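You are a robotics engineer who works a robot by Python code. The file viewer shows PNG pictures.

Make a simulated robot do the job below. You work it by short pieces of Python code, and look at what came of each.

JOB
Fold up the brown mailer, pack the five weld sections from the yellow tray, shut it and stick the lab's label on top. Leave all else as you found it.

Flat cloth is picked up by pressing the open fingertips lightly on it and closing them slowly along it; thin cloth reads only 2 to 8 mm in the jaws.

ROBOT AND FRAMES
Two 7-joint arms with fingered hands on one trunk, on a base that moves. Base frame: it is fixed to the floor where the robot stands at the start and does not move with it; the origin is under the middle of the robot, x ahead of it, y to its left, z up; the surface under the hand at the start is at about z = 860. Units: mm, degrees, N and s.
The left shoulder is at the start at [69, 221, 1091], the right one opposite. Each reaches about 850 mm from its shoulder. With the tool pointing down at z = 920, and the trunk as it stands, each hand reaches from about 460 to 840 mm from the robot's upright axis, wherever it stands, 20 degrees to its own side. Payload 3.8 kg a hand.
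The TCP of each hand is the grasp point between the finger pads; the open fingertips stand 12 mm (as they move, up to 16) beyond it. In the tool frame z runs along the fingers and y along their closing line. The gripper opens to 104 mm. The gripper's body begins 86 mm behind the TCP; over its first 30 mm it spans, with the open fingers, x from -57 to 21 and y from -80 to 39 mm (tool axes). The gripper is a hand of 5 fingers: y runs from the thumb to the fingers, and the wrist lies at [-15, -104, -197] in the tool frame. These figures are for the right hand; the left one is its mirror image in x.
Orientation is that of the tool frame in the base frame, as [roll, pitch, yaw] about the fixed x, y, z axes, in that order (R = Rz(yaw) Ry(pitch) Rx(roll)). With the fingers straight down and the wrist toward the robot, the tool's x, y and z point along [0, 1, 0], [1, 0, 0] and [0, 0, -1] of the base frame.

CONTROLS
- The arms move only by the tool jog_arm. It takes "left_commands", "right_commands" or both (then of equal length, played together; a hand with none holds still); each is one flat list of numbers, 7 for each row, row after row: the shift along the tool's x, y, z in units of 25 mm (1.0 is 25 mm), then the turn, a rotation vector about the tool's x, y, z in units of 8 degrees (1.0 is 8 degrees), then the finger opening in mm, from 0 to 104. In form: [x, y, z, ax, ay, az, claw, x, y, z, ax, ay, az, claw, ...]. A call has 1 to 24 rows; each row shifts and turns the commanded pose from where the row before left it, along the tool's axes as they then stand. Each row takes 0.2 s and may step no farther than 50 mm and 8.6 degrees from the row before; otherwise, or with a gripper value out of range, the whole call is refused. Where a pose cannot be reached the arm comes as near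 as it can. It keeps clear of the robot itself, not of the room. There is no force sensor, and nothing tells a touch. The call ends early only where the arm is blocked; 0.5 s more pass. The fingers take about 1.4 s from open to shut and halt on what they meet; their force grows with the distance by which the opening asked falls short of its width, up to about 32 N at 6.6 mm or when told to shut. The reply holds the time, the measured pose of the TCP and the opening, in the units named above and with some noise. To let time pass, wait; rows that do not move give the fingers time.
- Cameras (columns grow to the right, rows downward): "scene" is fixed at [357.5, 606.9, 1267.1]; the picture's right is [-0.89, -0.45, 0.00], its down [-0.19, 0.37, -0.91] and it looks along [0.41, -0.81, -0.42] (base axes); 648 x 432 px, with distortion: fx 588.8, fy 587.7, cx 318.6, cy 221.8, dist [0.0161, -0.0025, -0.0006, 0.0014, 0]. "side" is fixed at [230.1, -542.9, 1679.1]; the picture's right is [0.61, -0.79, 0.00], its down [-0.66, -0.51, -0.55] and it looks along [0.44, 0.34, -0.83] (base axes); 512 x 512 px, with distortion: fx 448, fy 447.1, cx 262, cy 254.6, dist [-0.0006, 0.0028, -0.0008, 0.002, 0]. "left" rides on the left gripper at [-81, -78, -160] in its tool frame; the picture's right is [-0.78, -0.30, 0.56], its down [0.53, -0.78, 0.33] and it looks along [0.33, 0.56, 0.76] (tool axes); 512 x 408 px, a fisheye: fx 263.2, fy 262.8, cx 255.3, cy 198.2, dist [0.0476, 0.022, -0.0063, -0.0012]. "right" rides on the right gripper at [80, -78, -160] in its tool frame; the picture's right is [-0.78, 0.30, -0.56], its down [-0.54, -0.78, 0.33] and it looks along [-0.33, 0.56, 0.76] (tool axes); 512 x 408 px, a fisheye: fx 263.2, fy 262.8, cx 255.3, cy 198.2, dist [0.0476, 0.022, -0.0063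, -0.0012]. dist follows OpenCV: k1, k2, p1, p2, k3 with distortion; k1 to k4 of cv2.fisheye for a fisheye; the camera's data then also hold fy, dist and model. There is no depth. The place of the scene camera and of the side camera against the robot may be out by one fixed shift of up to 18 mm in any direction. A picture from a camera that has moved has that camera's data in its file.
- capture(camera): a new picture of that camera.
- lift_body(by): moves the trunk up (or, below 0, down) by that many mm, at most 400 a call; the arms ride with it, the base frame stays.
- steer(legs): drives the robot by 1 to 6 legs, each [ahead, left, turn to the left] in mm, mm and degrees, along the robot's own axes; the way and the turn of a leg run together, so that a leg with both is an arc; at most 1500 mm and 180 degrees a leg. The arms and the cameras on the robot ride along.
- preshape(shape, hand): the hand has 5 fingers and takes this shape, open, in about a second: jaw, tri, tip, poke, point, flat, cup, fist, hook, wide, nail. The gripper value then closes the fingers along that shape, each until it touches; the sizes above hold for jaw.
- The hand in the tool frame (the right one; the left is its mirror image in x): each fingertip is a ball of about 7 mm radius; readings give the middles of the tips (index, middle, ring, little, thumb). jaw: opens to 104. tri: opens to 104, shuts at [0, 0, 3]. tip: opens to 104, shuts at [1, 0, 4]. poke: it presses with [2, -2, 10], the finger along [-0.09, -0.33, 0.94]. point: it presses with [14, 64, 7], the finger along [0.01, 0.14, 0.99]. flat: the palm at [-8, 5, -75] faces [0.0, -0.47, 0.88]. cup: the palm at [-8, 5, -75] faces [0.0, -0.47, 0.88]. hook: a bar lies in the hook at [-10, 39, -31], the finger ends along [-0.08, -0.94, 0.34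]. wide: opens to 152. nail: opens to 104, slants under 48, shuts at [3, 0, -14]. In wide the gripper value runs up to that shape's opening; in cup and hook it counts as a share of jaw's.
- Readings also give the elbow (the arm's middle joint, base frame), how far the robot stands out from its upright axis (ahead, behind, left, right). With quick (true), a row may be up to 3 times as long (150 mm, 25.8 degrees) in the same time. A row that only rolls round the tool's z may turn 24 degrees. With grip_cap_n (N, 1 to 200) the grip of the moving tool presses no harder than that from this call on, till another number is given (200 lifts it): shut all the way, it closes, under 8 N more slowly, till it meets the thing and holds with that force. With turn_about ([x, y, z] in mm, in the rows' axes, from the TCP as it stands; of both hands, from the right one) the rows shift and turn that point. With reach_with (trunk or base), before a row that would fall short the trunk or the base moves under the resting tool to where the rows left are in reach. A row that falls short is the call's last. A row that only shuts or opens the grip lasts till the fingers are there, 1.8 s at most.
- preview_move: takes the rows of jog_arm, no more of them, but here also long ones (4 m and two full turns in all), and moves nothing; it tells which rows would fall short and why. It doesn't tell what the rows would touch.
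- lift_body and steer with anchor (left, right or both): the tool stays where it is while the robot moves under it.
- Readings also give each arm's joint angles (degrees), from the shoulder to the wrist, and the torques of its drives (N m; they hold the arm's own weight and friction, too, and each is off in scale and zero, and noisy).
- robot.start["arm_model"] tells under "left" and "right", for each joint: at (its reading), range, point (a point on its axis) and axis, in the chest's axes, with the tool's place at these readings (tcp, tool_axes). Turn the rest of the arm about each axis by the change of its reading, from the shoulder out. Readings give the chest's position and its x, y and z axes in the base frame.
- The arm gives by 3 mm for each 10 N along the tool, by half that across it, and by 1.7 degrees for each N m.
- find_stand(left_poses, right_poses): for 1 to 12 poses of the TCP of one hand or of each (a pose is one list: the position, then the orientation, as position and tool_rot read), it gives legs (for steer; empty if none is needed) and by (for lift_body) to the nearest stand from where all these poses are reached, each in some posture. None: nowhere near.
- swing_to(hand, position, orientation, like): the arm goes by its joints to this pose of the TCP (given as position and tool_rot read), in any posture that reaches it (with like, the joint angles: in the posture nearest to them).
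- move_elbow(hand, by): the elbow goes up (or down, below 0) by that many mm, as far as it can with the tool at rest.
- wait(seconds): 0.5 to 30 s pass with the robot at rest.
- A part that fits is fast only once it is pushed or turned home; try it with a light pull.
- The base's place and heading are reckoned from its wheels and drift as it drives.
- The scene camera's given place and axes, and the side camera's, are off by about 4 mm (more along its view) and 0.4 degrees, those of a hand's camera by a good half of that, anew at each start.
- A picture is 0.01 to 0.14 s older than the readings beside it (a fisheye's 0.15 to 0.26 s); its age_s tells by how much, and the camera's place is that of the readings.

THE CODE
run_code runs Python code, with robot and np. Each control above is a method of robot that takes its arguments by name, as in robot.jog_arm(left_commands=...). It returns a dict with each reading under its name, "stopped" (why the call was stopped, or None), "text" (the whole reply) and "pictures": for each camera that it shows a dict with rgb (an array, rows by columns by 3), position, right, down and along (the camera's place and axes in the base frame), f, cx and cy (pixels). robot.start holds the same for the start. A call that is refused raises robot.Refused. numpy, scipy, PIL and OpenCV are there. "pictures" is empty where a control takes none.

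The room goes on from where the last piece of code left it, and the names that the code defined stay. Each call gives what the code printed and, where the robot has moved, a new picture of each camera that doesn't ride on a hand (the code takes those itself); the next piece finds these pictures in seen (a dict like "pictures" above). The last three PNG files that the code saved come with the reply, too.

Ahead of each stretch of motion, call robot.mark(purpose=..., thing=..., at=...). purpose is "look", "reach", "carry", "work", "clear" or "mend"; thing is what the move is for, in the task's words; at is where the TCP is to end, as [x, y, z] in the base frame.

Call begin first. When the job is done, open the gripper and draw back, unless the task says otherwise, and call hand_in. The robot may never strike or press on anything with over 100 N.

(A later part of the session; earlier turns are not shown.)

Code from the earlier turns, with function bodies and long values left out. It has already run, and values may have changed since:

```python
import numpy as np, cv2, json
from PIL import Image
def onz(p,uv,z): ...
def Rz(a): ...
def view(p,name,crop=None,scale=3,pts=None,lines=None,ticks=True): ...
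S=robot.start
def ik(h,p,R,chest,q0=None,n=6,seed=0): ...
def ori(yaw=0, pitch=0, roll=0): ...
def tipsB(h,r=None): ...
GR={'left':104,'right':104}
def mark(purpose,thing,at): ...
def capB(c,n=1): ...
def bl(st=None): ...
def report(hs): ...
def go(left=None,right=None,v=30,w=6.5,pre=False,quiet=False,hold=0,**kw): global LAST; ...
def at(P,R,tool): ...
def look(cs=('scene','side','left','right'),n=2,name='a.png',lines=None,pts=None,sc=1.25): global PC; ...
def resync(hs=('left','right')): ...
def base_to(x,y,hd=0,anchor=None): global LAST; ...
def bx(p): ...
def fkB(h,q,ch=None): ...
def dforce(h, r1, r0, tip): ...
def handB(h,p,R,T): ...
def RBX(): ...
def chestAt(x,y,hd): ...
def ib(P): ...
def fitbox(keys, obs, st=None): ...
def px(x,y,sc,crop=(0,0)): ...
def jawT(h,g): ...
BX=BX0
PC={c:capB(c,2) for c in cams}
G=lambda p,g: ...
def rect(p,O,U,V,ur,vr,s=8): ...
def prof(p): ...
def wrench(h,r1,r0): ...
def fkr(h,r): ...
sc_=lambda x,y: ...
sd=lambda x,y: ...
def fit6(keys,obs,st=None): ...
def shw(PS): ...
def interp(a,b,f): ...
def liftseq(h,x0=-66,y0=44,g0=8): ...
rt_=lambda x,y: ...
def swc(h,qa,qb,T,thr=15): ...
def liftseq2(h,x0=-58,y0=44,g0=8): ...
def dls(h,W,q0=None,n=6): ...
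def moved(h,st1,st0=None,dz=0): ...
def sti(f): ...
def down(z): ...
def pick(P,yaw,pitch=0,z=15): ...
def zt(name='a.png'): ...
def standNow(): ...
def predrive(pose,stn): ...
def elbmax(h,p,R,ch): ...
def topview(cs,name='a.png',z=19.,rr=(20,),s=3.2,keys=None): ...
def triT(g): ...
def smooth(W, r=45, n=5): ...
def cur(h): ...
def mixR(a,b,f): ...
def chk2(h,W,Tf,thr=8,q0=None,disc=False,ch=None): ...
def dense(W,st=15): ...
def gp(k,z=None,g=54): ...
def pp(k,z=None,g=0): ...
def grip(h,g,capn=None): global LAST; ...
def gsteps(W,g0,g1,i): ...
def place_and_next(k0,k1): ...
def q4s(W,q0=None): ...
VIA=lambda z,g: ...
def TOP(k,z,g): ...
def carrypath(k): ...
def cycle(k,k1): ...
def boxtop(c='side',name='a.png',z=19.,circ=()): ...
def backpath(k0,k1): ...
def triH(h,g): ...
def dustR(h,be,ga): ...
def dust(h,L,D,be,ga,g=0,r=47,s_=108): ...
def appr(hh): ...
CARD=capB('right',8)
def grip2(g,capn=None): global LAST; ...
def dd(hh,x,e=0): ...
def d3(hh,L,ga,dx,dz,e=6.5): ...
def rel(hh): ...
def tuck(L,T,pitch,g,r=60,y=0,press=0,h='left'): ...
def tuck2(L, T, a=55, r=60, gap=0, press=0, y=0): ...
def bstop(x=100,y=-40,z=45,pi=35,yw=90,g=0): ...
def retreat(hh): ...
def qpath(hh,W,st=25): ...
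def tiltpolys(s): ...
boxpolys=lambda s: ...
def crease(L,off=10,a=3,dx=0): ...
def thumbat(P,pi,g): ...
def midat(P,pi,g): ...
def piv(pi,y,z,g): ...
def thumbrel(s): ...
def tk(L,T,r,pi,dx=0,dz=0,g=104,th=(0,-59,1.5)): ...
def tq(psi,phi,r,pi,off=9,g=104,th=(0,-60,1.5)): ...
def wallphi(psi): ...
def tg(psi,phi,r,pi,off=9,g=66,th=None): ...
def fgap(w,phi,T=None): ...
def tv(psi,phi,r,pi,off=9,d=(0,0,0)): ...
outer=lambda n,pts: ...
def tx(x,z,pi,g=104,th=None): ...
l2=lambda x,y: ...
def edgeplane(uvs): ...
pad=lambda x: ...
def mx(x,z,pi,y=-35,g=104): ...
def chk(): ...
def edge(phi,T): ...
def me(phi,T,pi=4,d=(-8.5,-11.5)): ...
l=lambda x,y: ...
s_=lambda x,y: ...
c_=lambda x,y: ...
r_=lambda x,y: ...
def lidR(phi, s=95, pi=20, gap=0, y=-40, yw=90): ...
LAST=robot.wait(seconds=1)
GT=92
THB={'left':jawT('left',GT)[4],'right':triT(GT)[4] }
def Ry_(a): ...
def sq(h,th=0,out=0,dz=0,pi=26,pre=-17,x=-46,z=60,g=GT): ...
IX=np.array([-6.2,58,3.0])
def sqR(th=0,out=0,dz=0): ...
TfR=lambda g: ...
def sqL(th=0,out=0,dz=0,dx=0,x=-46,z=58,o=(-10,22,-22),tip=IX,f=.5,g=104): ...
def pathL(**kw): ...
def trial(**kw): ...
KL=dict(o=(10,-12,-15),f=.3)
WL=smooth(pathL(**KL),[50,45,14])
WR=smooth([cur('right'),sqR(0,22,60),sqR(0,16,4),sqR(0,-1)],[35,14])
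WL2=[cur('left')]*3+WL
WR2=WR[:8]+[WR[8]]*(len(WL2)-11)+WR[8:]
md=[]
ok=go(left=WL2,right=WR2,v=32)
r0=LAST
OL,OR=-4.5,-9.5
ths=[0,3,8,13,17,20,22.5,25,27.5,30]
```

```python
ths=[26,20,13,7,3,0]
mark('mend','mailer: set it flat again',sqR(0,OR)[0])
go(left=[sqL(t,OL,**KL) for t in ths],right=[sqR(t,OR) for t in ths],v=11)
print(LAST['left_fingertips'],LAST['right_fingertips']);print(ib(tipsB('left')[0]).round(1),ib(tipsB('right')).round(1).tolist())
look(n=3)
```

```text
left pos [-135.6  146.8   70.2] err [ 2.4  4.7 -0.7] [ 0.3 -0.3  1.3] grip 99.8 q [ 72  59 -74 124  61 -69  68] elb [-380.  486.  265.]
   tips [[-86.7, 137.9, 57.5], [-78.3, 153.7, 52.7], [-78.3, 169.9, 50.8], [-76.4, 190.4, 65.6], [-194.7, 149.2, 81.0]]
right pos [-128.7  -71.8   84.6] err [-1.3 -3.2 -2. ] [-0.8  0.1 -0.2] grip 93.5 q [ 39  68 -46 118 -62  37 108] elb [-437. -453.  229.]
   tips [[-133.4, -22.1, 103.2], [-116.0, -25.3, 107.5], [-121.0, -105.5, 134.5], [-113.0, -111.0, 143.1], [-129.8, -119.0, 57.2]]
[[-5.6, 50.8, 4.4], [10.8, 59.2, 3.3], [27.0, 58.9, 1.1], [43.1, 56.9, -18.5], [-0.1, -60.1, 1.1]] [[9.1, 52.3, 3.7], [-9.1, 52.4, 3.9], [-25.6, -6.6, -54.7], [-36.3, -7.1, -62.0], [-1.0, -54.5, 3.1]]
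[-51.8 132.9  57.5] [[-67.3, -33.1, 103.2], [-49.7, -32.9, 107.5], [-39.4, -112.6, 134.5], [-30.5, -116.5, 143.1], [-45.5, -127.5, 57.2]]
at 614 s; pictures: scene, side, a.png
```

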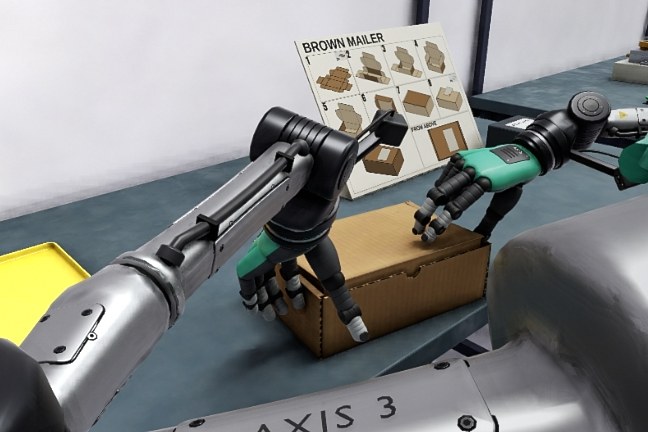

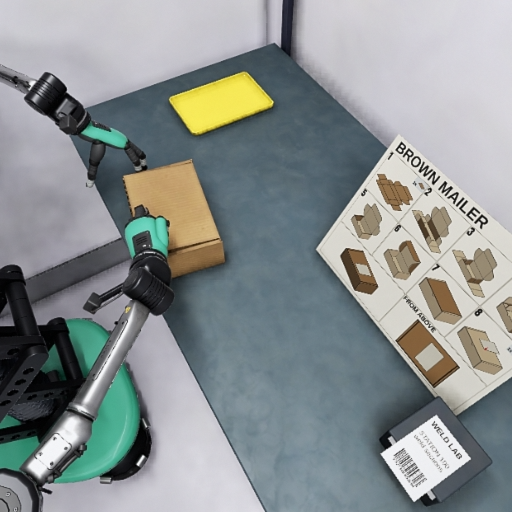

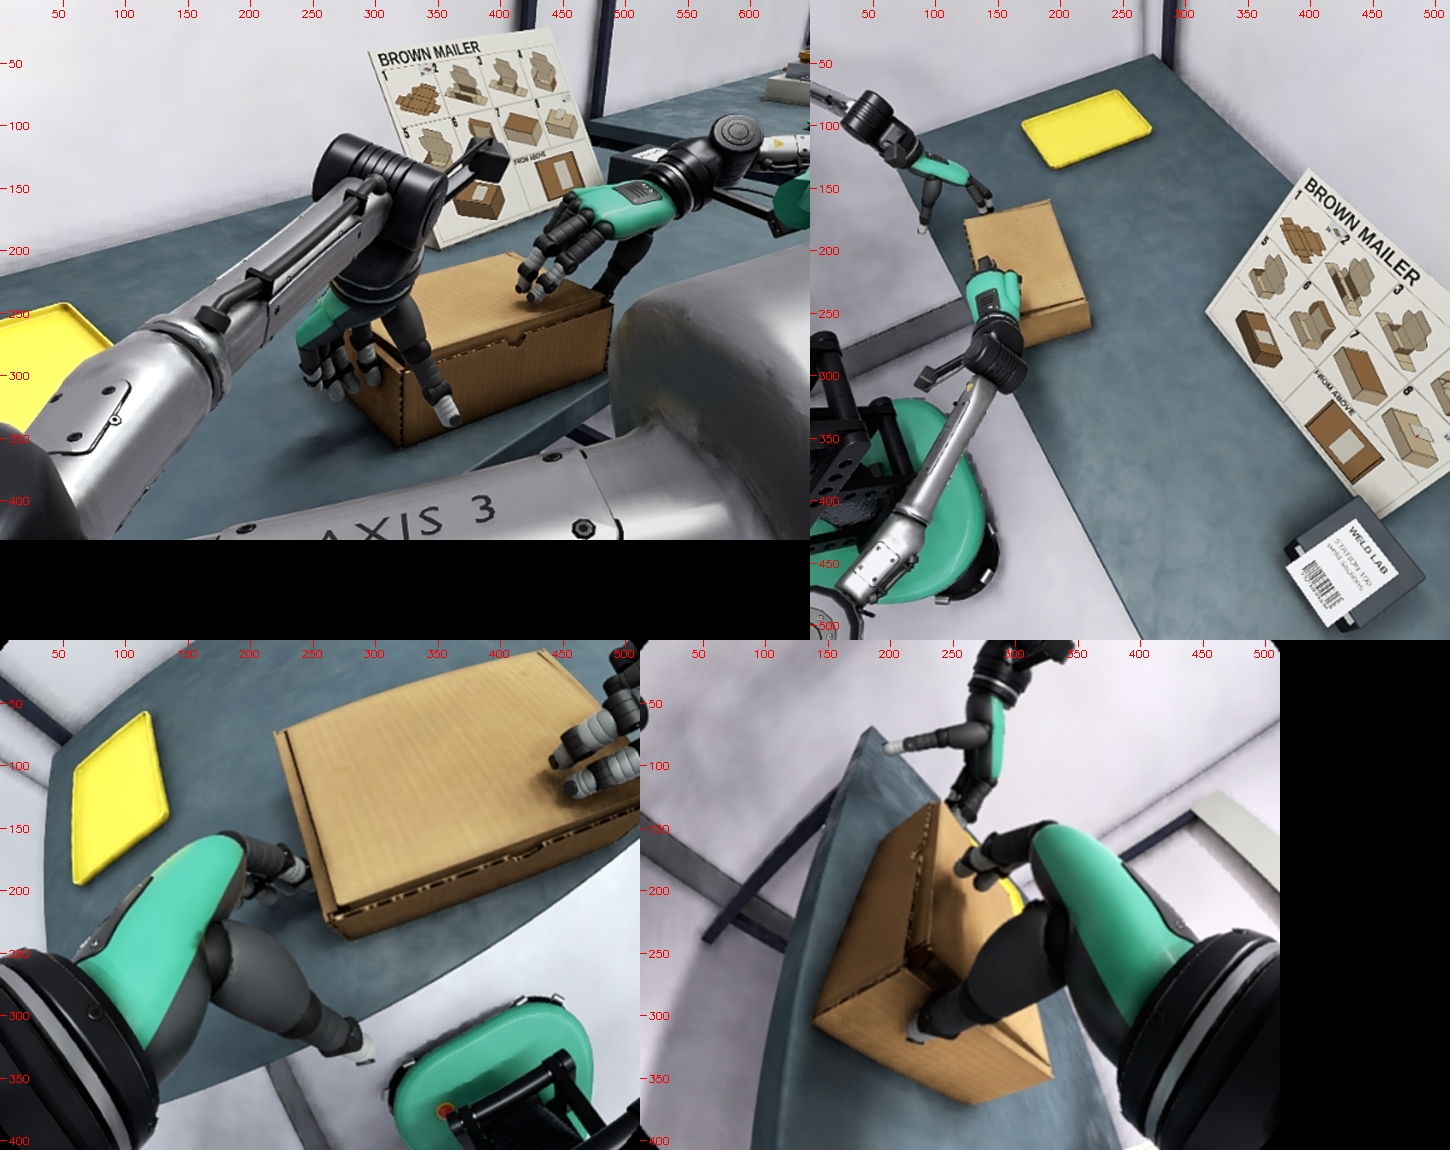

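```python
wr=[sqR(0,2),sq('right',0,8,0,pi=23,pre=-8,z=59,x=-47),sq('right',0,8,0,pi=15.5,pre=-2,z=58,x=-48)]
print([ib(wr[-1][0]+wr[-1][1]@t).round(1).tolist() for t in TfR(GT)[[0,1,4]]])
mark('work','lid of the mailer: press it home',wr[-1][0])
go(left=[sqL(0,4,**KL),sqL(0,9,**KL),sqL(0,12,**KL)],right=wr,v=9)
print(dforce('right',LAST,r0,[0,52,4])@RBX(),LAST['right_fingertips'],ib(tipsB('right')).round(1).tolist())
look(n=3)
```

```text
[[-57.4, -38.2, 83.6], [-39.8, -37.4, 83.7], [-48.0, -140.0, 58.0]]
left pos [-135.5  158.7   70.5] err [-0.6  0.5 -0.4] [-0.1 -0.1 -0.1] grip 101.2 q [ 72  62 -73 124  63 -67  65] elb [-386.  498.  265.]
   tips [[-80.0, 148.1, 57.7], [-78.2, 164.1, 52.8], [-77.7, 180.4, 50.7], [-75.3, 201.0, 65.4], [-194.5, 162.6, 81.5]]
right pos [-125.8  -81.3   73.6] err [-0.1  0.1 -0.5] [-0.1  0.1 -0. ] grip 91.1 q [ 51  63 -53 112 -74  52 131] elb [-405. -436.  231.]
   tips [[-125.3, -29.0, 83.6], [-108.3, -31.3, 83.6], [-106.3, -106.3, 125.4], [-96.4, -110.7, 132.7], [-135.0, -130.6, 57.1]]
[ 2.32550933  4.31763898 -1.4       ] [[9.1, 52.3, 3.7], [-8.0, 53.1, 4.5], [-25.6, -6.6, -54.7], [-36.3, -7.1, -62.0], [0.3, -52.8, 2.6]] [[-58.1, -38.3, 83.6], [-41.0, -37.3, 83.6], [-24.8, -110.6, 125.4], [-14.3, -113.0, 132.7], [-48.4, -139.9, 57.1]]
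at 615 s; pictures: scene, side, a.png
```

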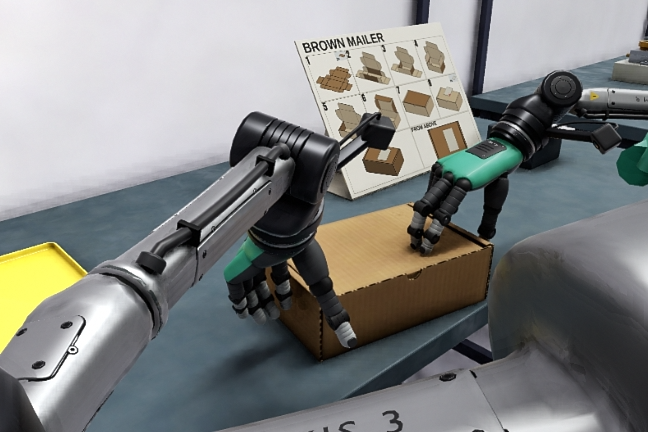

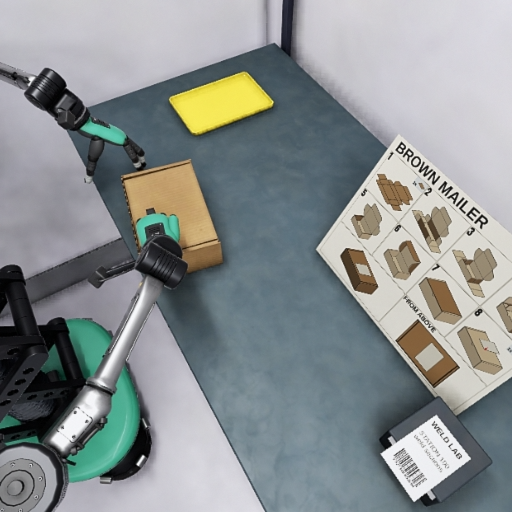

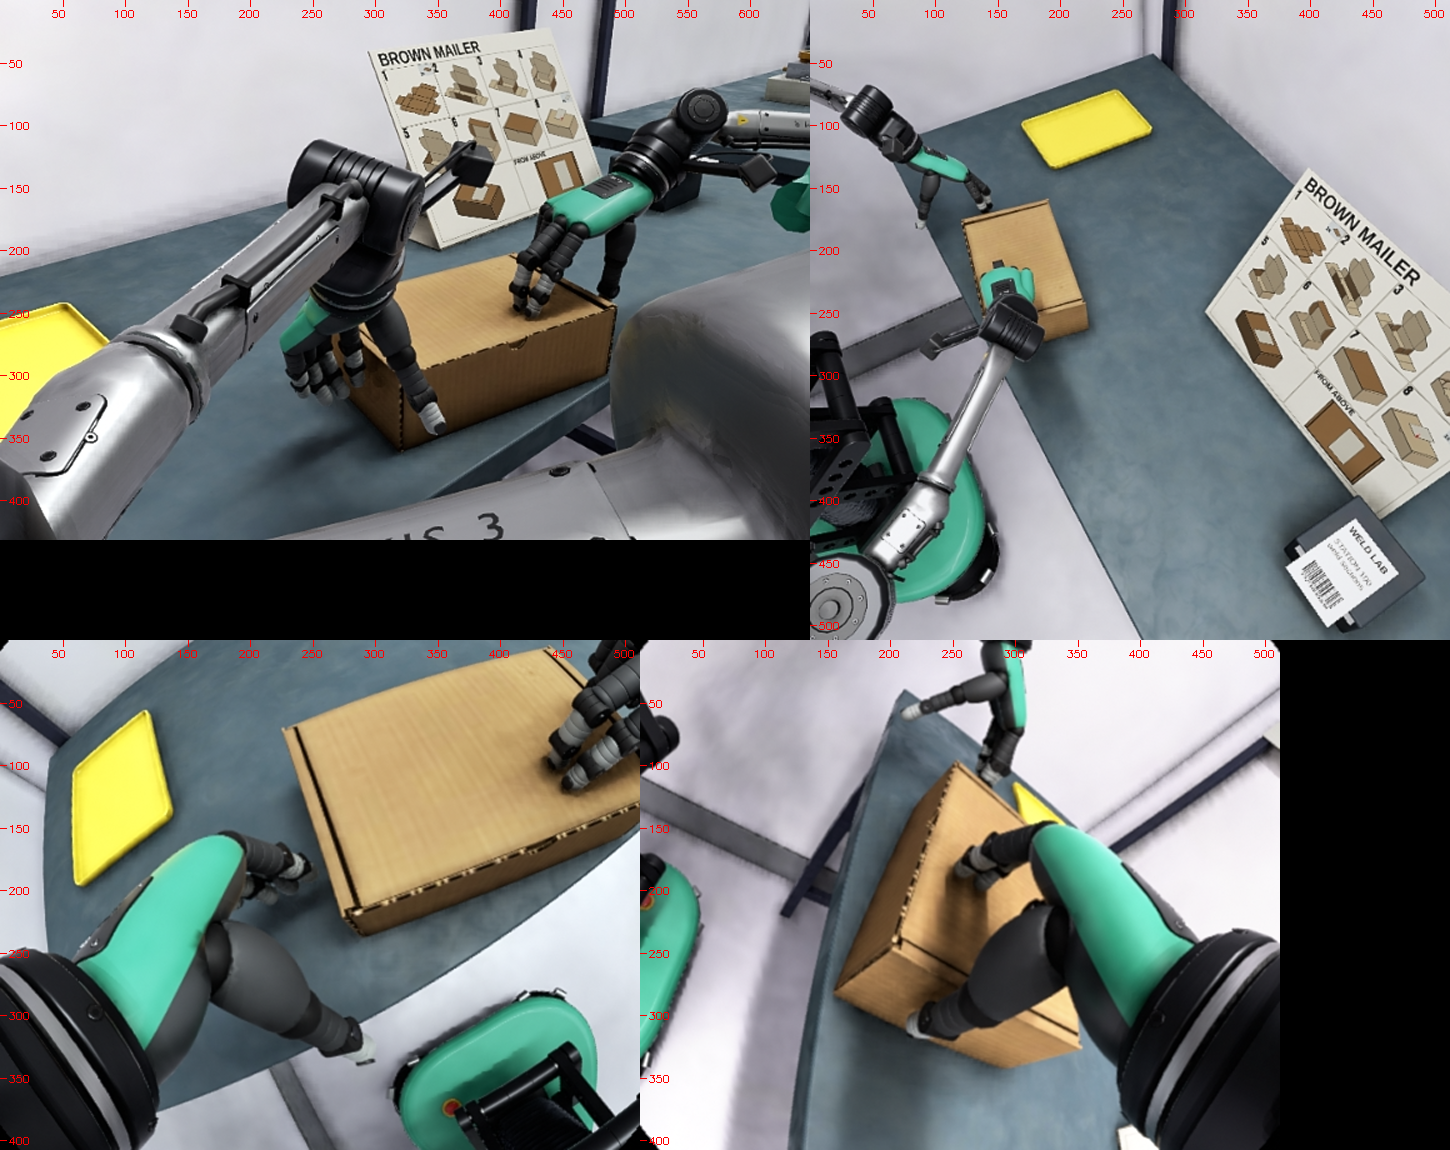

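```python
PC['side']=capB('side',8);PC['scene']=capB('scene',8)
a=view(G(PC['side'],.7),None,(370,385,505,512),6)
b=view(G(CARD,.9),None,(395,15,500,160),5.25)
H=max(a.shape[0],b.shape[0])
Image.fromarray(np.concatenate([np.pad(x,((0,H-x.shape[0]),(0,0),(0,0))) for x in (a,b)],1)).save('a.png')
view(G(dict(S['pictures']['scene']),.6),'b.png',(470,100,600,185),9)
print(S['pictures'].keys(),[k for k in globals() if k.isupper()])
```

```text
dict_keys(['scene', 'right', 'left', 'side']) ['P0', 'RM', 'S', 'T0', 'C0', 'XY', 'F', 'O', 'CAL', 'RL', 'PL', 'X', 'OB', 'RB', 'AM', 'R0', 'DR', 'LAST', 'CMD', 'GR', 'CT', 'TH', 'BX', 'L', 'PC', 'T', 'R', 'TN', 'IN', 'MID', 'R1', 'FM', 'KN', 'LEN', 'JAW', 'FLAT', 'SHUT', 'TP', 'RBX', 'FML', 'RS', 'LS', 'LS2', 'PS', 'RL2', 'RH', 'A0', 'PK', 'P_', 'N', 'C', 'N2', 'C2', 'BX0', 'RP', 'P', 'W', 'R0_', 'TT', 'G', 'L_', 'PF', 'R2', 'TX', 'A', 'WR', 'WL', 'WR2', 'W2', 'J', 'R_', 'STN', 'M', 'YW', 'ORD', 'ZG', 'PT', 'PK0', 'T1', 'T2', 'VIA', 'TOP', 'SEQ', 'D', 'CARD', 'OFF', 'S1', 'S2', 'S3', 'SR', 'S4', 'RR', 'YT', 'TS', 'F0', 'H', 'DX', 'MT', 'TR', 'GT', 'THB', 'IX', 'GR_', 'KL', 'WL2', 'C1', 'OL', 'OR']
at 615 s; pictures: a.png, b.png
```

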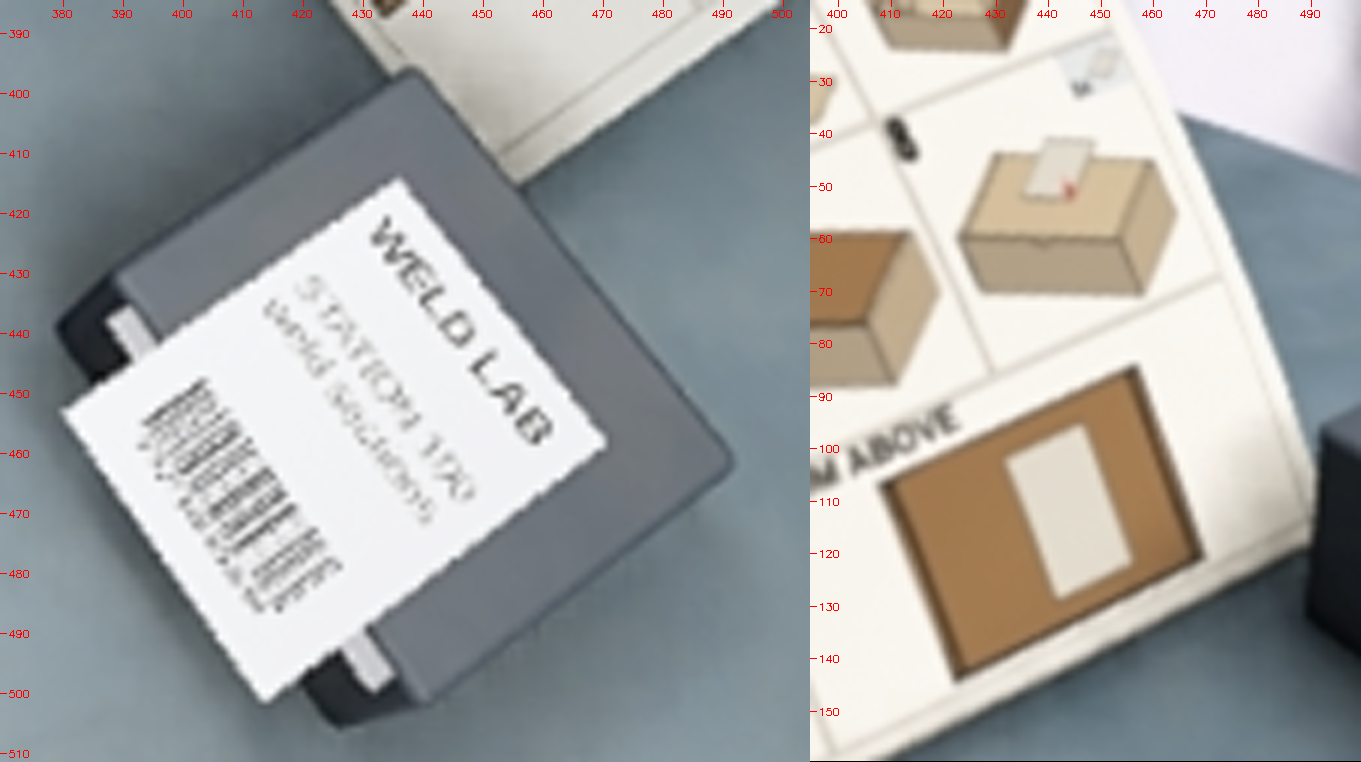

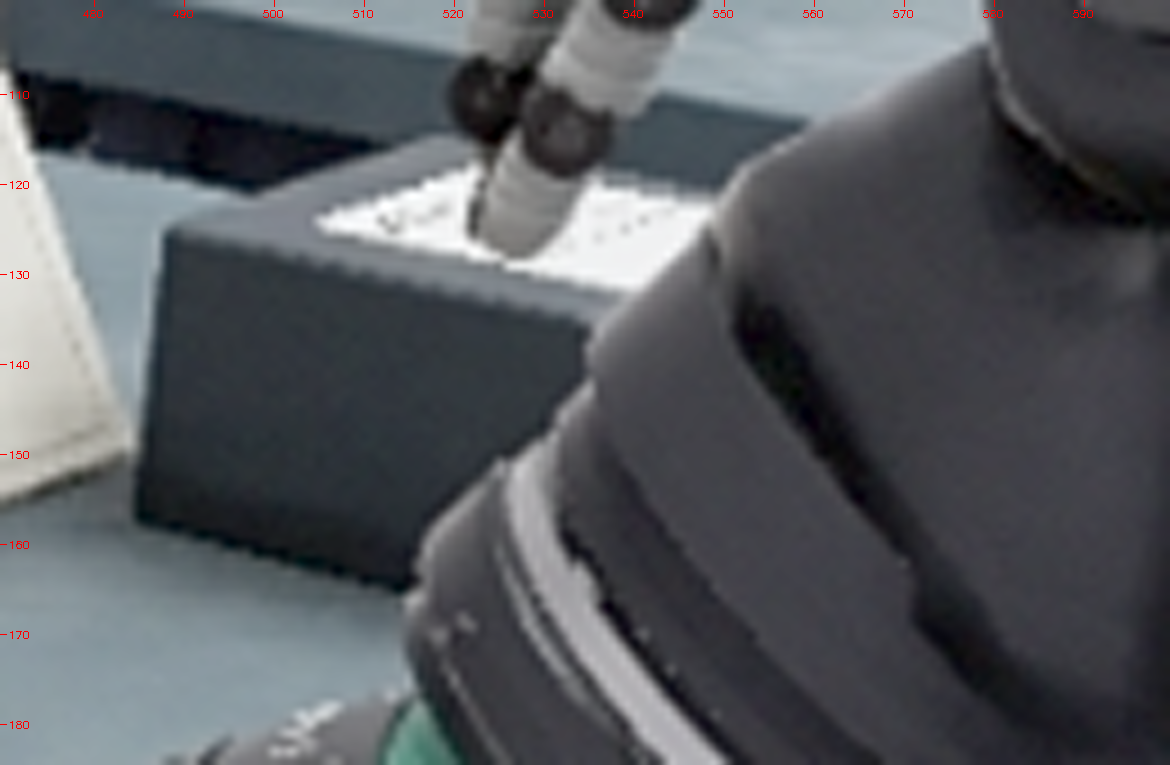

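```python
s2=lambda x,y:px(x,y,6,(370,385))
LC=onz(PC['side'],np.array([s2(398,177),s2(607,442),s2(265,703),s2(60,411)]),75.6);print(LC.round(1))
DC=onz(PC['side'],np.array([s2(412,65),s2(737,463),s2(427,705),s2(112,272)]),75);print(DC.round(1))
print(onz(PC['side'],np.array([s2(55,327),s2(340,729)]),0).round(1))
for z in (30,40,50,60): print(z,onz(PC['side'],np.array([s2(105,320),s2(120,309),s2(376,692),s2(392,680)]),z).round(0)[:,:2].tolist())
# box pose
s_=lambda x,y:px(x-810,y,1.25);c_=lambda x,y:px(x,y,1.25)
view(G(PC['side'],.7),'a.png',(100,145,240,290),6);view(G(PC['scene'],.7),'b.png',(290,180,510,370),5)
```

```text
[[ 149.6 -602.3   75.6]
 [ 152.5 -678.6   75.6]
 [  38.4 -683.5   75.6]
 [  34.6 -606.5   75.6]]
[[ 173.2 -580.9   75. ]
 [ 178.3 -698.    75. ]
 [  72.9 -702.5   75. ]
 [  67.5 -585.4   75. ]]
[[  69.2 -585.3    0. ]
 [  74.6 -703.2    0. ]]
30 [[73.0, -592.0], [79.0, -592.0], [79.0, -698.0], [84.0, -698.0]]
40 [[70.0, -593.0], [75.0, -592.0], [76.0, -698.0], [81.0, -697.0]]
50 [[67.0, -593.0], [72.0, -593.0], [72.0, -697.0], [77.0, -696.0]]
60 [[63.0, -593.0], [69.0, -593.0], [69.0, -696.0], [74.0, -696.0]]
at 615 s; pictures: a.png, b.png
```

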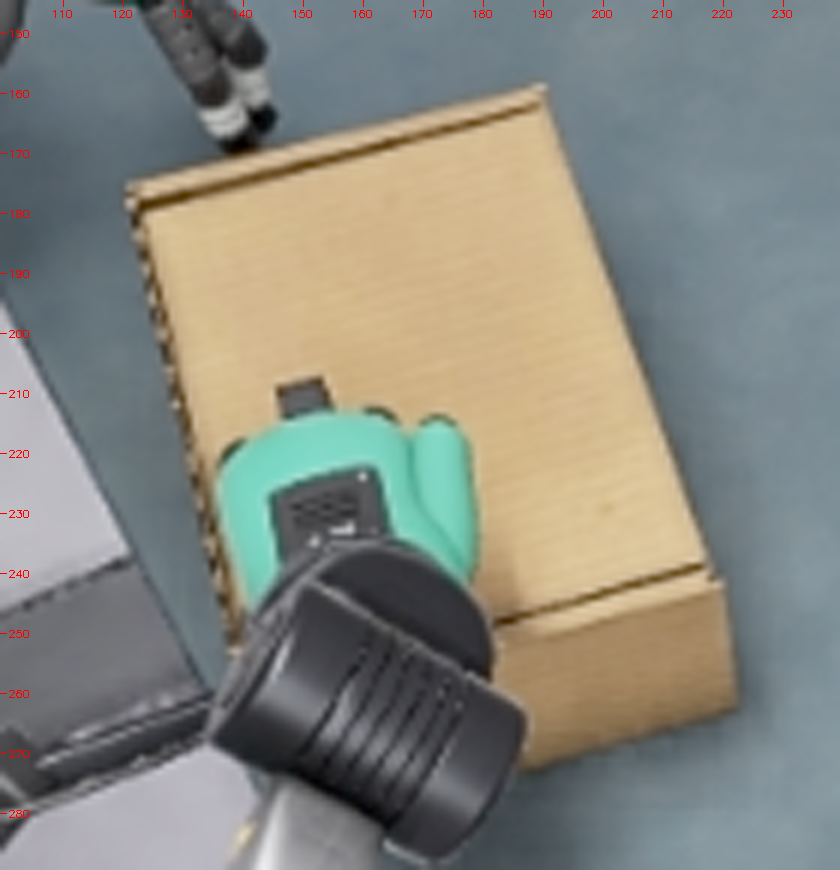

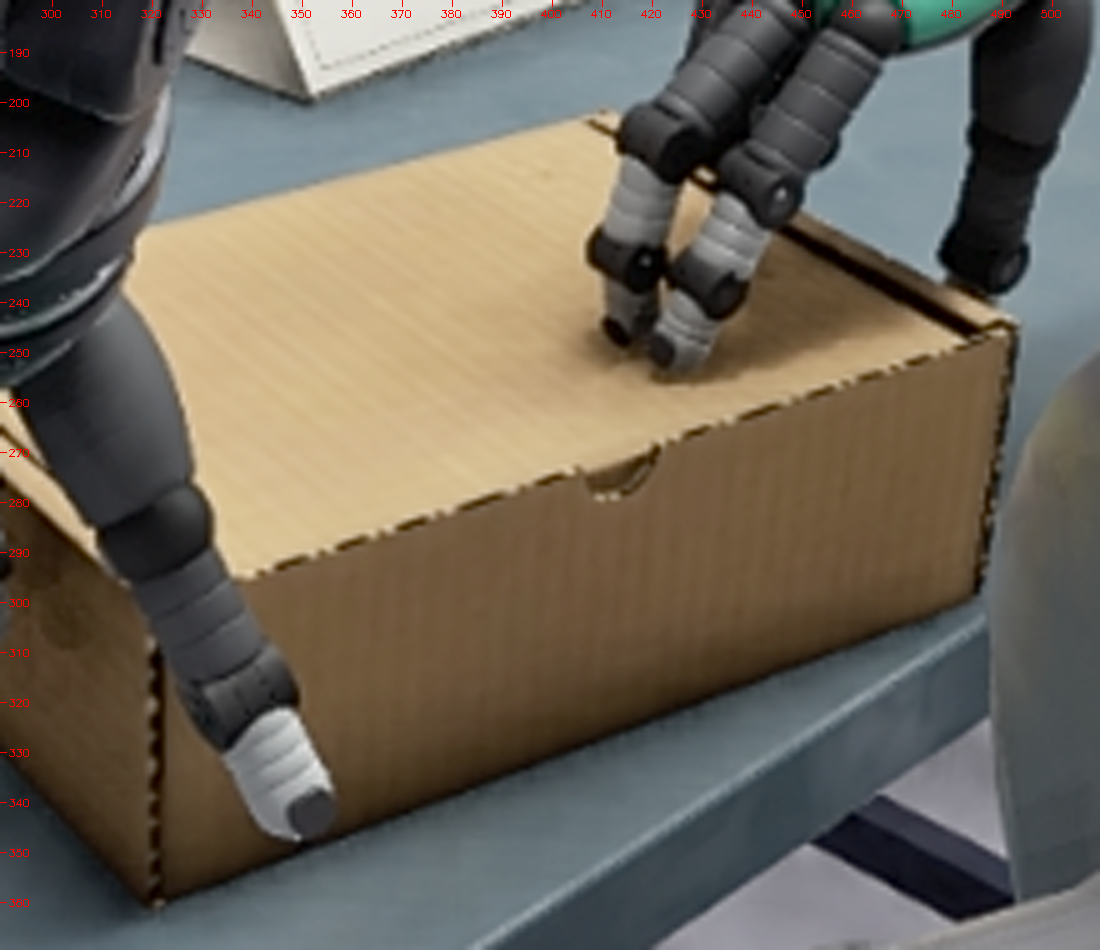

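```python
s3=lambda x,y:px(x,y,6,(100,145));c3=lambda x,y:px(x,y,5,(290,180))
sA=fitbox(['x','y','yaw'],[('side',s3(545,87),'Ol',2),('side',s3(127,187),'Ol',1),('side',s3(722,582),'Or',2),('side',s3(738,703),'Or',3),('scene',c3(608,110),'Or',2),('scene',c3(1017,325),'Or',1),('scene',c3(157,905),'Ol',0)],dict(BX,zs=1.5))
BX.update(x=sA['x'],y=sA['y'],yaw=sA['yaw'],L=91,T=89)
LY=np.degrees(np.arctan2(*((LC[0]+LC[1]-LC[2]-LC[3])[[1,0]])));LN=(LC[2]+LC[3])/2;print(LY,LN)
PLB=62
def lab(d=15,dz=2,g=30,pi=PLB): R=Rz(LY)@ori(0,pi);return at(LN+Rz(LY)@[d,0,dz],R,(0,0,3.7)),R,g
def put(x=-42,z=112,g=0,pi=68,y=-12): R=RBX()@ori(0,pi);return at(bx((x,y,z)),R,(0,0,3.7)),R,g
def prs(x=45,z=90,y=-12,o=(-30,8,0),g=0): R=RBX()@ori(*o);return at(bx((x,y,z)),R,(5,7,4)),R,g
qr=np.array(LAST['right_joint angles']);ql=np.array(LAST['left_joint angles'])
for stn in [(-570,-150,0),(-570,-200,0),(-600,-200,0),(-570,-250,0),(-600,-150,-10),(-620,-250,0)]:
    ch=chestAt(*stn);print(stn)
    for nm,h,w,qs in [('lab','right',lab(),([20,45,0,100,70,-60,0],[40,40,-40,90,-60,40,100])),('put','right',put(),([20,45,0,100,70,-60,0],[40,40,-40,90,-60,40,100])),('prs','left',prs(),(ql,))]:
        for q0 in qs:
            e,q=ik(h,w[0],w[1],ch,np.array(q0,float),n=1);pts=fkB(h,q,ch)[2];print('   ',nm,round(e),q.round().astype(int).tolist(),'elb',pts[3].round(),'wr',pts[5].round())
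```

```text
{'x': -69.0, 'y': 2.1, 'yaw': -9.3} res [-0.2  0.8  0.6  0.8 -0.   0.6  0.1  0.8 -0.7  0.8 -0.6  0.6  0.1  0.2]
2.2887498790855223 [  36.51712416 -645.03142887   75.6       ]
(-570, -150, 0)
    lab 0 [13, 60, -17, 75, 45, 24, 17] elb [-485. -617.  174.] wr [-174. -669.   80.]
    lab 0 [12, 35, 14, 75, -40, 23, 74] elb [-478. -542.   93.] wr [-174. -668.   80.]
    put 0 [1, -21, -53, 86, 62, 59, -93] elb [-536. -242.   59.] wr [-337.   19.   90.]
    put 0 [17, -12, -66, 87, -96, -75, 82] elb [-465. -283.   52.] wr [-337.   19.   90.]
    prs 0 [74, 58, -73, 109, 70, -48, 13] elb [-364.  307.  267.] wr [-127.   78.  274.]
(-570, -200, 0)
    lab 0 [9, 53, -10, 84, 49, 18, 5] elb [-496. -650.  147.] wr [-174. -669.   80.]
    lab 0 [10, 30, 14, 84, -48, 18, 79] elb [-488. -570.   76.] wr [-174. -668.   80.]
    put 0 [21, -21, -68, 73, 83, 77, -95] elb [-454. -289.   73.] wr [-337.   19.   90.]
    put 0 [33, -18, -78, 73, -82, -88, 85] elb [-406. -303.   86.] wr [-337.   19.   90.]
    prs 0 [72, 65, -70, 108, 77, -46, 4] elb [-391.  275.  271.] wr [-127.   78.  274.]
(-600, -200, 0)
    lab 0 [19, 52, -18, 77, 47, 18, 7] elb [-495. -644.  149.] wr [-174. -669.   80.]
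    lab 0 [17, 29, 11, 77, -49, 19, 77] elb [-487. -565.   81.] wr [-174. -668.   80.]
    put 0 [28, -21, -68, 69, 89, 78, -93] elb [-455. -289.   84.] wr [-337.   19.   90.]
    put 0 [42, -17, -83, 69, -71, -91, 89] elb [-399. -304.  109.] wr [-337.   19.   90.]
    prs 0 [72, 60, -68, 101, 79, -48, -1] elb [-401.  261.  264.] wr [-127.   78.  274.]
(-570, -250, 0)
    lab 0 [6, 44, -4, 91, 51, 11, -7] elb [-502. -669.  112.] wr [-174. -669.   80.]
    lab 0 [8, 26, 11, 91, -55, 12, 82] elb [-496. -602.   65.] wr [-174. -668.   80.]
    put 19 [46, -21, -90, 67, 115, 94, -90] elb [-365. -337.  123.] wr [-339.  -10.   93.]
    put 19 [46, -21, -90, 67, -65, -94, 90] elb [-365. -337.  123.] wr [-339.  -10.   93.]
    prs 0 [69, 70, -67, 106, 86, -45, -7] elb [-415.  239.  277.] wr [-127.   78.  274.]
(-600, -150, -10)
    lab 0 [38, 14, 20, 56, 104, -37, -100] elb [-445. -483.  102.] wr [-174. -668.   80.]
    lab 0 [36, 28, -4, 56, -39, 27, 67] elb [-472. -533.  116.] wr [-174. -669.   80.]
    put 0 [17, -21, -65, 76, 80, 65, -93] elb [-516. -257.   68.] wr [-337.   19.   90.]
    put 0 [36, -15, -82, 76, -77, -82, 87] elb [-445. -293.   89.] wr [-337.   19.   90.]
    prs 0 [72, 71, -71, 111, 72, -45, 14] elb [-364.  307.  284.] wr [-127.   78.  274.]
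(-620, -250, 0)
    lab 0 [21, 44, -15, 79, 49, 13, -4] elb [-501. -665.  122.] wr [-174. -669.   80.]
    lab 0 [19, 24, 7, 79, -55, 14, 78] elb [-495. -593.   73.] wr [-174. -668.   80.]
    put 23 [52, -21, -90, 62, 122, 90, -86] elb [-392. -337.  144.] wr [-341.  -15.   96.]
    put 23 [52, -21, -90, 62, -58, -90, 94] elb [-392. -337.  144.] wr [-341.  -15.   96.]
    prs 0 [71, 61, -66, 93, 87, -48, -13] elb [-427.  215.  264.] wr [-127.   78.  274.]
at 615 s; pictures: none, as the robot has not moved
```

```python
for stn in [(-585,-90,0),(-585,-30,0),(-585,30,0),(-610,-30,0)]:
    ch=chestAt(*stn);print(stn)
    for nm,h,w,qs in [('put','right',put(),([12,35,14,75,-40,23,74],[17,-12,-66,87,-96,-75,82],[1,-21,-53,86,62,59,-93])),('prs','left',prs(),(ql,))]:
        for q0 in qs:
            e,q=ik(h,w[0],w[1],ch,np.array(q0,float),n=1);pts=fkB(h,q,ch)[2];print('   ',nm,round(e),q.round().astype(int).tolist(),'elb',pts[3].round(),'wr',pts[5].round())
ST1=(-585,-150,0)
pre=lab(-55,14,34);a=(*predrive(pre,ST1),34);print(a[0])
c=cur('right');up=(c[0]+RBX()@[0,-25,60],c[1],GT)
WR=smooth([c,up,a],[40]);qpath('right',[c]+WR,45)
```

```text
(-585, -90, 0)
    put 0 [-9, -21, -43, 98, 53, 45, -89] elb [-594. -185.   62.] wr [-337.   19.   90.]
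    put 0 [16, -2, -62, 98, -93, -71, 80] elb [-483. -272.   40.] wr [-337.   19.   90.]
    put 0 [-1, -14, -49, 98, 66, 53, -95] elb [-563. -217.   45.] wr [-337.   19.   90.]
    prs 0 [77, 48, -76, 105, 64, -50, 21] elb [-339.  331.  262.] wr [-127.   78.  274.]
(-585, -30, 0)
    put 0 [-18, -21, -35, 108, 45, 33, -82] elb [-631. -128.   70.] wr [-337.   19.   90.]
    put 0 [13, 8, -59, 108, -90, -68, 80] elb [-497. -264.   35.] wr [-337.   19.   90.]
    put 0 [-5, -7, -44, 108, 70, 47, -96] elb [-583. -195.   37.] wr [-337.   19.   90.]
    prs 0 [79, 39, -78, 102, 58, -53, 28] elb [-309.  352.  259.] wr [-127.   78.  274.]
(-585, 30, 0)
    put 0 [-23, -21, -28, 117, 37, 24, -72] elb [-654.  -71.   77.] wr [-337.   19.   90.]
    put 0 [10, 18, -55, 117, -87, -66, 81] elb [-512. -256.   41.] wr [-337.   19.   90.]
    put 0 [-9, 0, -38, 117, 74, 43, -95] elb [-601. -171.   36.] wr [-337.   19.   90.]
    prs 0 [80, 28, -79, 97, 53, -55, 33] elb [-285.  366.  254.] wr [-127.   78.  274.]
(-610, -30, 0)
    put 0 [-9, -17, -36, 105, -122, -37, 91] elb [-619. -148.   52.] wr [-337.   19.   90.]
    put 0 [15, 7, -57, 105, -88, -66, 81] elb [-508. -258.   38.] wr [-337.   19.   90.]
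    put 0 [-1, -8, -42, 105, 72, 46, -96] elb [-588. -188.   37.] wr [-337.   19.   90.]
    prs 0 [79, 36, -77, 95, 60, -52, 24] elb [-327.  340.  257.] wr [-127.   78.  274.]
[   3.00739194 -457.7242665    91.33704478]
0 [51, 64, -53, 112, -73, 51, 131] [-42.0, -92.0, 74.0]
0 [53, 66, -51, 114, -71, 53, 132] [-42.0, -101.0, 97.0]
0 [53, 67, -50, 114, -69, 54, 132] [-41.0, -110.0, 113.0]
0 [53, 70, -48, 115, -67, 54, 131] [-37.0, -121.0, 124.0]
0 [51, 73, -47, 115, -64, 51, 129] [-31.0, -135.0, 129.0]
0 [49, 77, -46, 116, -61, 47, 126] [-23.0, -151.0, 130.0]
0 [43, 86, -47, 115, -45, 34, 111] [1.0, -193.0, 124.0]
0 [43, 93, -54, 113, -19, 24, 87] [25.0, -234.0, 119.0]
0 [48, 95, -65, 110, 14, 22, 55] [49.0, -276.0, 113.0]
0 [51, 95, -73, 106, 43, 25, 29] [73.0, -317.0, 108.0]
0 [50, 93, -76, 101, 64, 31, 12] [97.0, -359.0, 102.0]
0 [49, 90, -78, 95, 78, 39, 3] [121.0, -401.0, 97.0]
0 [47, 85, -78, 88, 88, 45, -1] [145.0, -442.0, 91.0]
at 615 s; pictures: none, as the robot has not moved
```

```python
def carryW():
    a=lab(15,2,0);b=lab(-5,75,0);d=put(-42,175,0,64);return [a,b,d,put()]
for stn in [(-620,-140,0),(-600,-120,0),(-630,-160,0)]:
  ch=chestAt(*stn);print(stn)
  for q0 in ([12,35,14,75,-40,23,74],[47,70,-60,70,85,45,-1]):
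    q=np.array(q0,float);o=[]
    for i,w in enumerate(dense(carryW(),40)):
        e,q=ik('right',w[0],w[1],ch,q,n=1)
        if i%5==0 or i>=17: o.append((round(e),q.round().astype(int).tolist()))
    print('  ',o,fkB('right',q,ch)[2][3].round())
  w=prs();e,q=ik('left',w[0],w[1],ch,ql,n=1);print('   left',round(e),q.round())
```

```text
(-620, -140, 0)
   [(0, [27, 34, 9, 59, -40, 27, 70]), (0, [7, 46, -4, 108, -42, -16, 86]), (0, [13, 26, -29, 122, -53, -44, 68]), (0, [20, -3, -52, 106, -78, -62, 66]), (0, [28, -13, -62, 91, -80, -74, 70]), (0, [28, -10, -67, 82, -87, -76, 84])] [-465. -284.   66.]
   [(0, [51, 63, -66, 59, 67, 35, 14]), (0, [47, 76, -64, 108, 125, 41, -50]), (0, [49, 51, -69, 122, 136, 70, -86]), (0, [52, 12, -79, 106, 127, 91, -101]), (0, [58, -4, -86, 91, 130, 99, -99]), (0, [54, -5, -92, 82, 124, 99, -88])] [-367. -307.  132.]
   left 0 [ 76.  50. -72.  97.  72. -49.   7.]
(-600, -120, 0)
   [(0, [24, 36, 11, 61, -41, 29, 72]), (0, [0, 46, 2, 110, -42, -13, 87]), (0, [7, 29, -25, 126, -52, -43, 68]), (0, [15, -1, -51, 112, -79, -61, 64]), (0, [21, -11, -60, 99, -85, -70, 67]), (0, [21, -7, -64, 89, -92, -73, 82])] [-476. -277.   50.]
   [(0, [49, 67, -68, 61, 67, 37, 16]), (0, [46, 82, -65, 110, 122, 42, -45]), (0, [47, 57, -70, 126, 135, 70, -83]), (0, [50, 16, -79, 112, 126, 92, -103]), (0, [53, 0, -84, 99, 125, 99, -103]), (0, [50, 0, -90, 89, 119, 99, -92])] [-361. -309.  113.]
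   left 0 [ 76.  50. -74. 102.  68. -49.  14.]
(-630, -160, 0)
   [(0, [28, 32, 8, 61, -43, 25, 70]), (0, [10, 43, -8, 107, -40, -18, 81]), (0, [15, 21, -30, 119, -54, -44, 66]), (0, [22, -6, -53, 101, -79, -63, 67]), (0, [32, -15, -63, 85, -79, -76, 72]), (0, [32, -13, -68, 75, -84, -78, 86])] [-461. -287.   79.]
   [(0, [52, 62, -68, 61, 72, 34, 9]), (0, [50, 73, -66, 107, 128, 42, -55]), (0, [51, 47, -71, 119, 136, 71, -87]), (0, [56, 8, -81, 101, 130, 92, -99]), (0, [60, -8, -86, 85, 132, 98, -97]), (0, [56, -9, -93, 75, 126, 98, -86])] [-376. -305.  140.]
   left 0 [ 75.  50. -70.  94.  76. -49.   2.]
at 615 s; pictures: none, as the robot has not moved
```

```python
ST1=(-620,-135,0)
c=cur('right');up=(c[0]+RBX()@[0,-22,62],c[1],GT)
R1_=Rz(15)@ori(0,55);a=(np.array([-70,-400,125.]),R1_,36)
WR=smooth([c,up,a],[40])
cl=cur('left');rd=prs(5,195,95,(-22,5,0));rdp=(*predrive(rd,ST1),0);print(rdp[0],rd[0])
WL=smooth([cl,(cl[0]+[5,18,70],cl[1],104),rdp],[40])
GR['right']=GT
chk2('right',dense([c]+WR,15)[1:],TfR,8);chk2('left',dense([cl]+WL,15)[1:],lambda g:jawT('left',g),8)
go(left=WL,right=WR,v=36,w=8,pre=True)
```

```text
[-10.43919816 269.08511494 198.37468859] [-57.56728944  94.57489139 198.37468859]
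e0 elbow y 481 [76, 102, -103, 108, 71, 35, 11] {}
e0 elbow y 507 [82, 63, -63, 101, 83, -64, 6] {}
13 rows; every row is in reach
left fingertips at the last pose, as now bent (base frame): [[790.0, 176.0, 1059.0], [804.0, 185.0, 1060.0], [816.0, 195.0, 1063.0], [827.0, 208.0, 1081.0], [723.0, 273.0, 1051.0]]
right fingertips at the last pose, as now bent (base frame): [[479.0, -366.0, 1026.0], [478.0, -383.0, 1026.0], [393.0, -388.0, 1010.0], [385.0, -398.0, 1013.0], [417.0, -366.0, 939.0]]
at 615 s; pictures: scene, side
```

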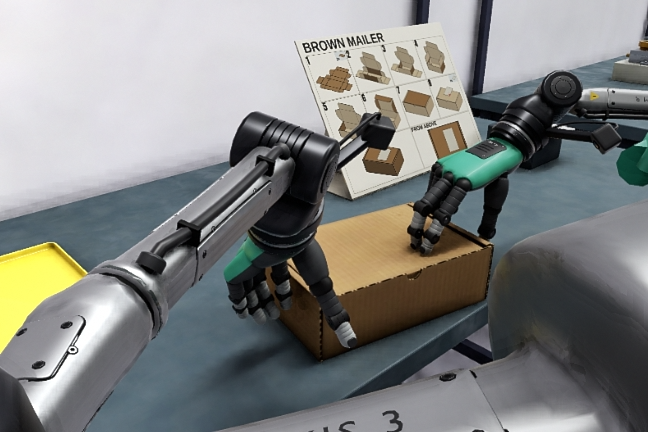

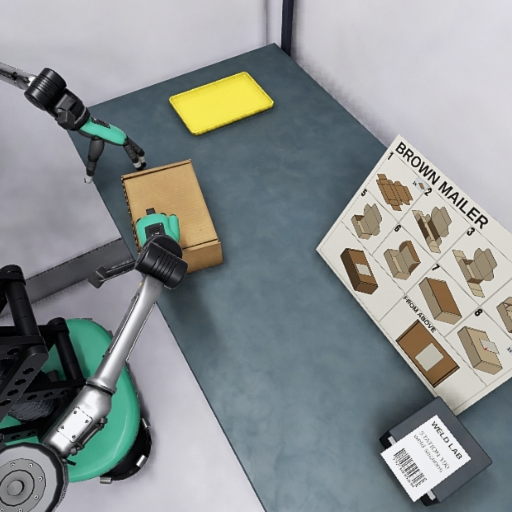

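```python
mark('clear','shut mailer: hands off, on toward the label',WR[-1][0])
ok=go(left=WL,right=WR,v=36,w=8)
if ok is not False:
    mark('reach',"the lab's label",lab()[0])
    base_to(*ST1);resync();report(['left','right'])
look(n=3,lines=bl(dict(BX,zs=1.5))+[np.r_[LC,LC[:1]]])
```

```text
left pos [ -9.3 270.5 196.1] err [ 1.1  1.4 -2.3] [-0.1 -0.2  0.3] grip 4.2 q [ 83  63 -64 101  83 -63   6] elb [-384.  504.  299.]
   tips [[-4.9, 261.0, 193.4], [3.9, 275.4, 193.0], [11.8, 290.0, 197.7], [20.9, 302.3, 209.0], [-18.6, 276.3, 191.9]]
right pos [ -69.4 -400.9  123.8] err [ 0.6 -0.9 -1.2] [ 0.1 -0.2  0.1] grip 31.8 q [ 69 102 -97 108  73  36  10] elb [-552. -479.  336.]
   tips [[-56.5, -388.8, 140.1], [-52.3, -406.2, 139.9], [-111.1, -438.0, 150.6], [-113.0, -450.3, 153.3], [-78.3, -402.1, 107.9]]
base None [-625.5 -136.1    0. ] -0.2
left pos [-59.4  94.3 196.9] err [-0.2  0.3 -0.3] [-0.  -0.2  0.1] grip 0.1 q [ 83  63 -64 101  83 -63   6] elb [-428.  333.  302.]
   tips [[-62.3, 87.9, 194.3], [-51.5, 103.7, 194.3], [-42.5, 115.2, 197.7], [-35.0, 127.6, 208.9], [-51.8, 90.7, 199.5]]
right pos [-128.2 -574.4  123.1] err [0.8 0.7 0.1] [ 0.1 -0.1  0. ] grip 34.3 q [ 69 102 -97 108  73  36  10] elb [-615. -650.  335.]
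   tips [[-112.5, -562.9, 141.6], [-109.4, -578.6, 140.9], [-170.0, -610.2, 148.9], [-173.2, -623.2, 152.2], [-140.0, -576.6, 99.9]]
at 621 s; pictures: scene, side, a.png
```

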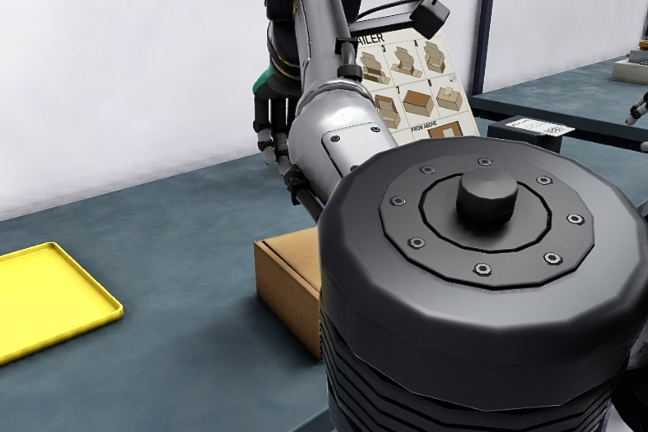

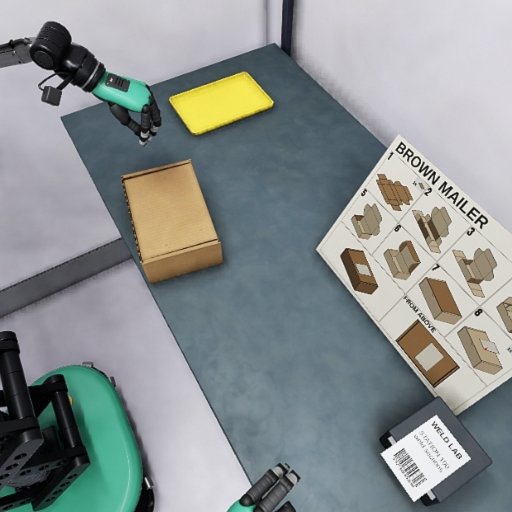

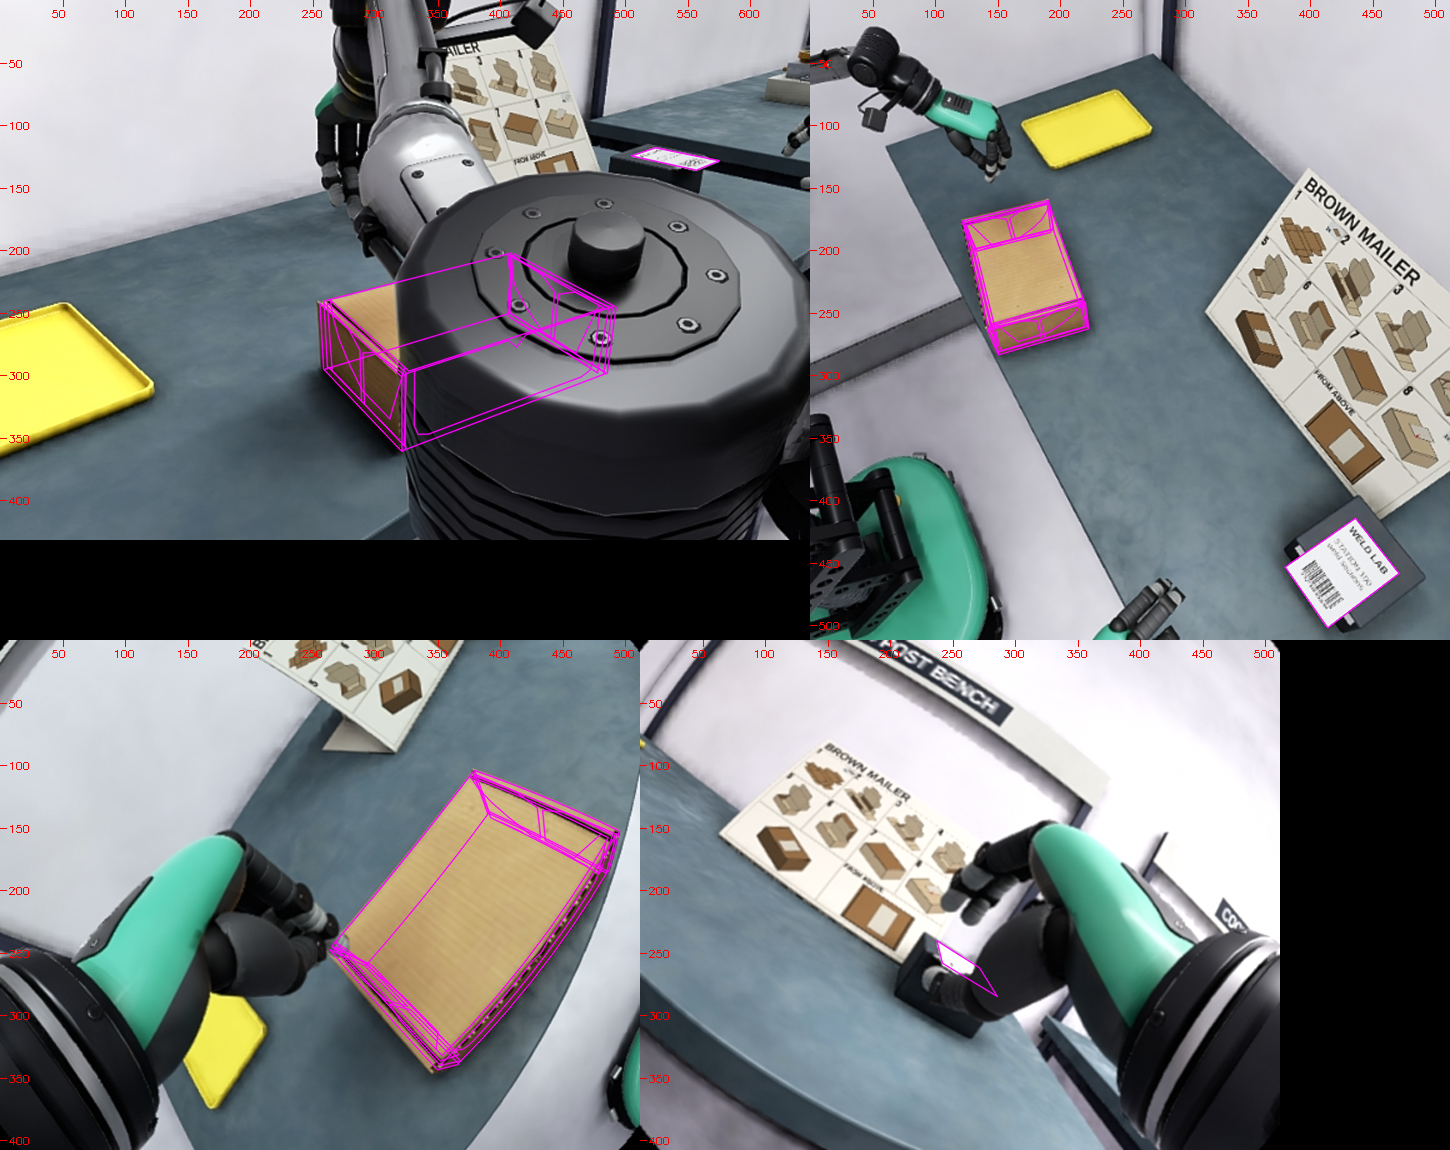

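```python
PC['left']=capB('left',5);PC['right']=capB('right',5)
view(G(PC['left'],.8),'a.png',(250,90,510,360),4)
a=view(G(PC['right'],.8),None,(195,220,295,330),7);b=view(G(PC['right'],.8),None,(195,220,295,330),7,lines=[np.r_[LC,LC[:1]],np.r_[DC,DC[:1]],np.array([DC[3],DC[3]*[1,1,0],DC[2]*[1,1,0]])])
Image.fromarray(np.concatenate([a,b],1)).save('b.png')
```

```text
at 621 s; pictures: a.png, b.png
```

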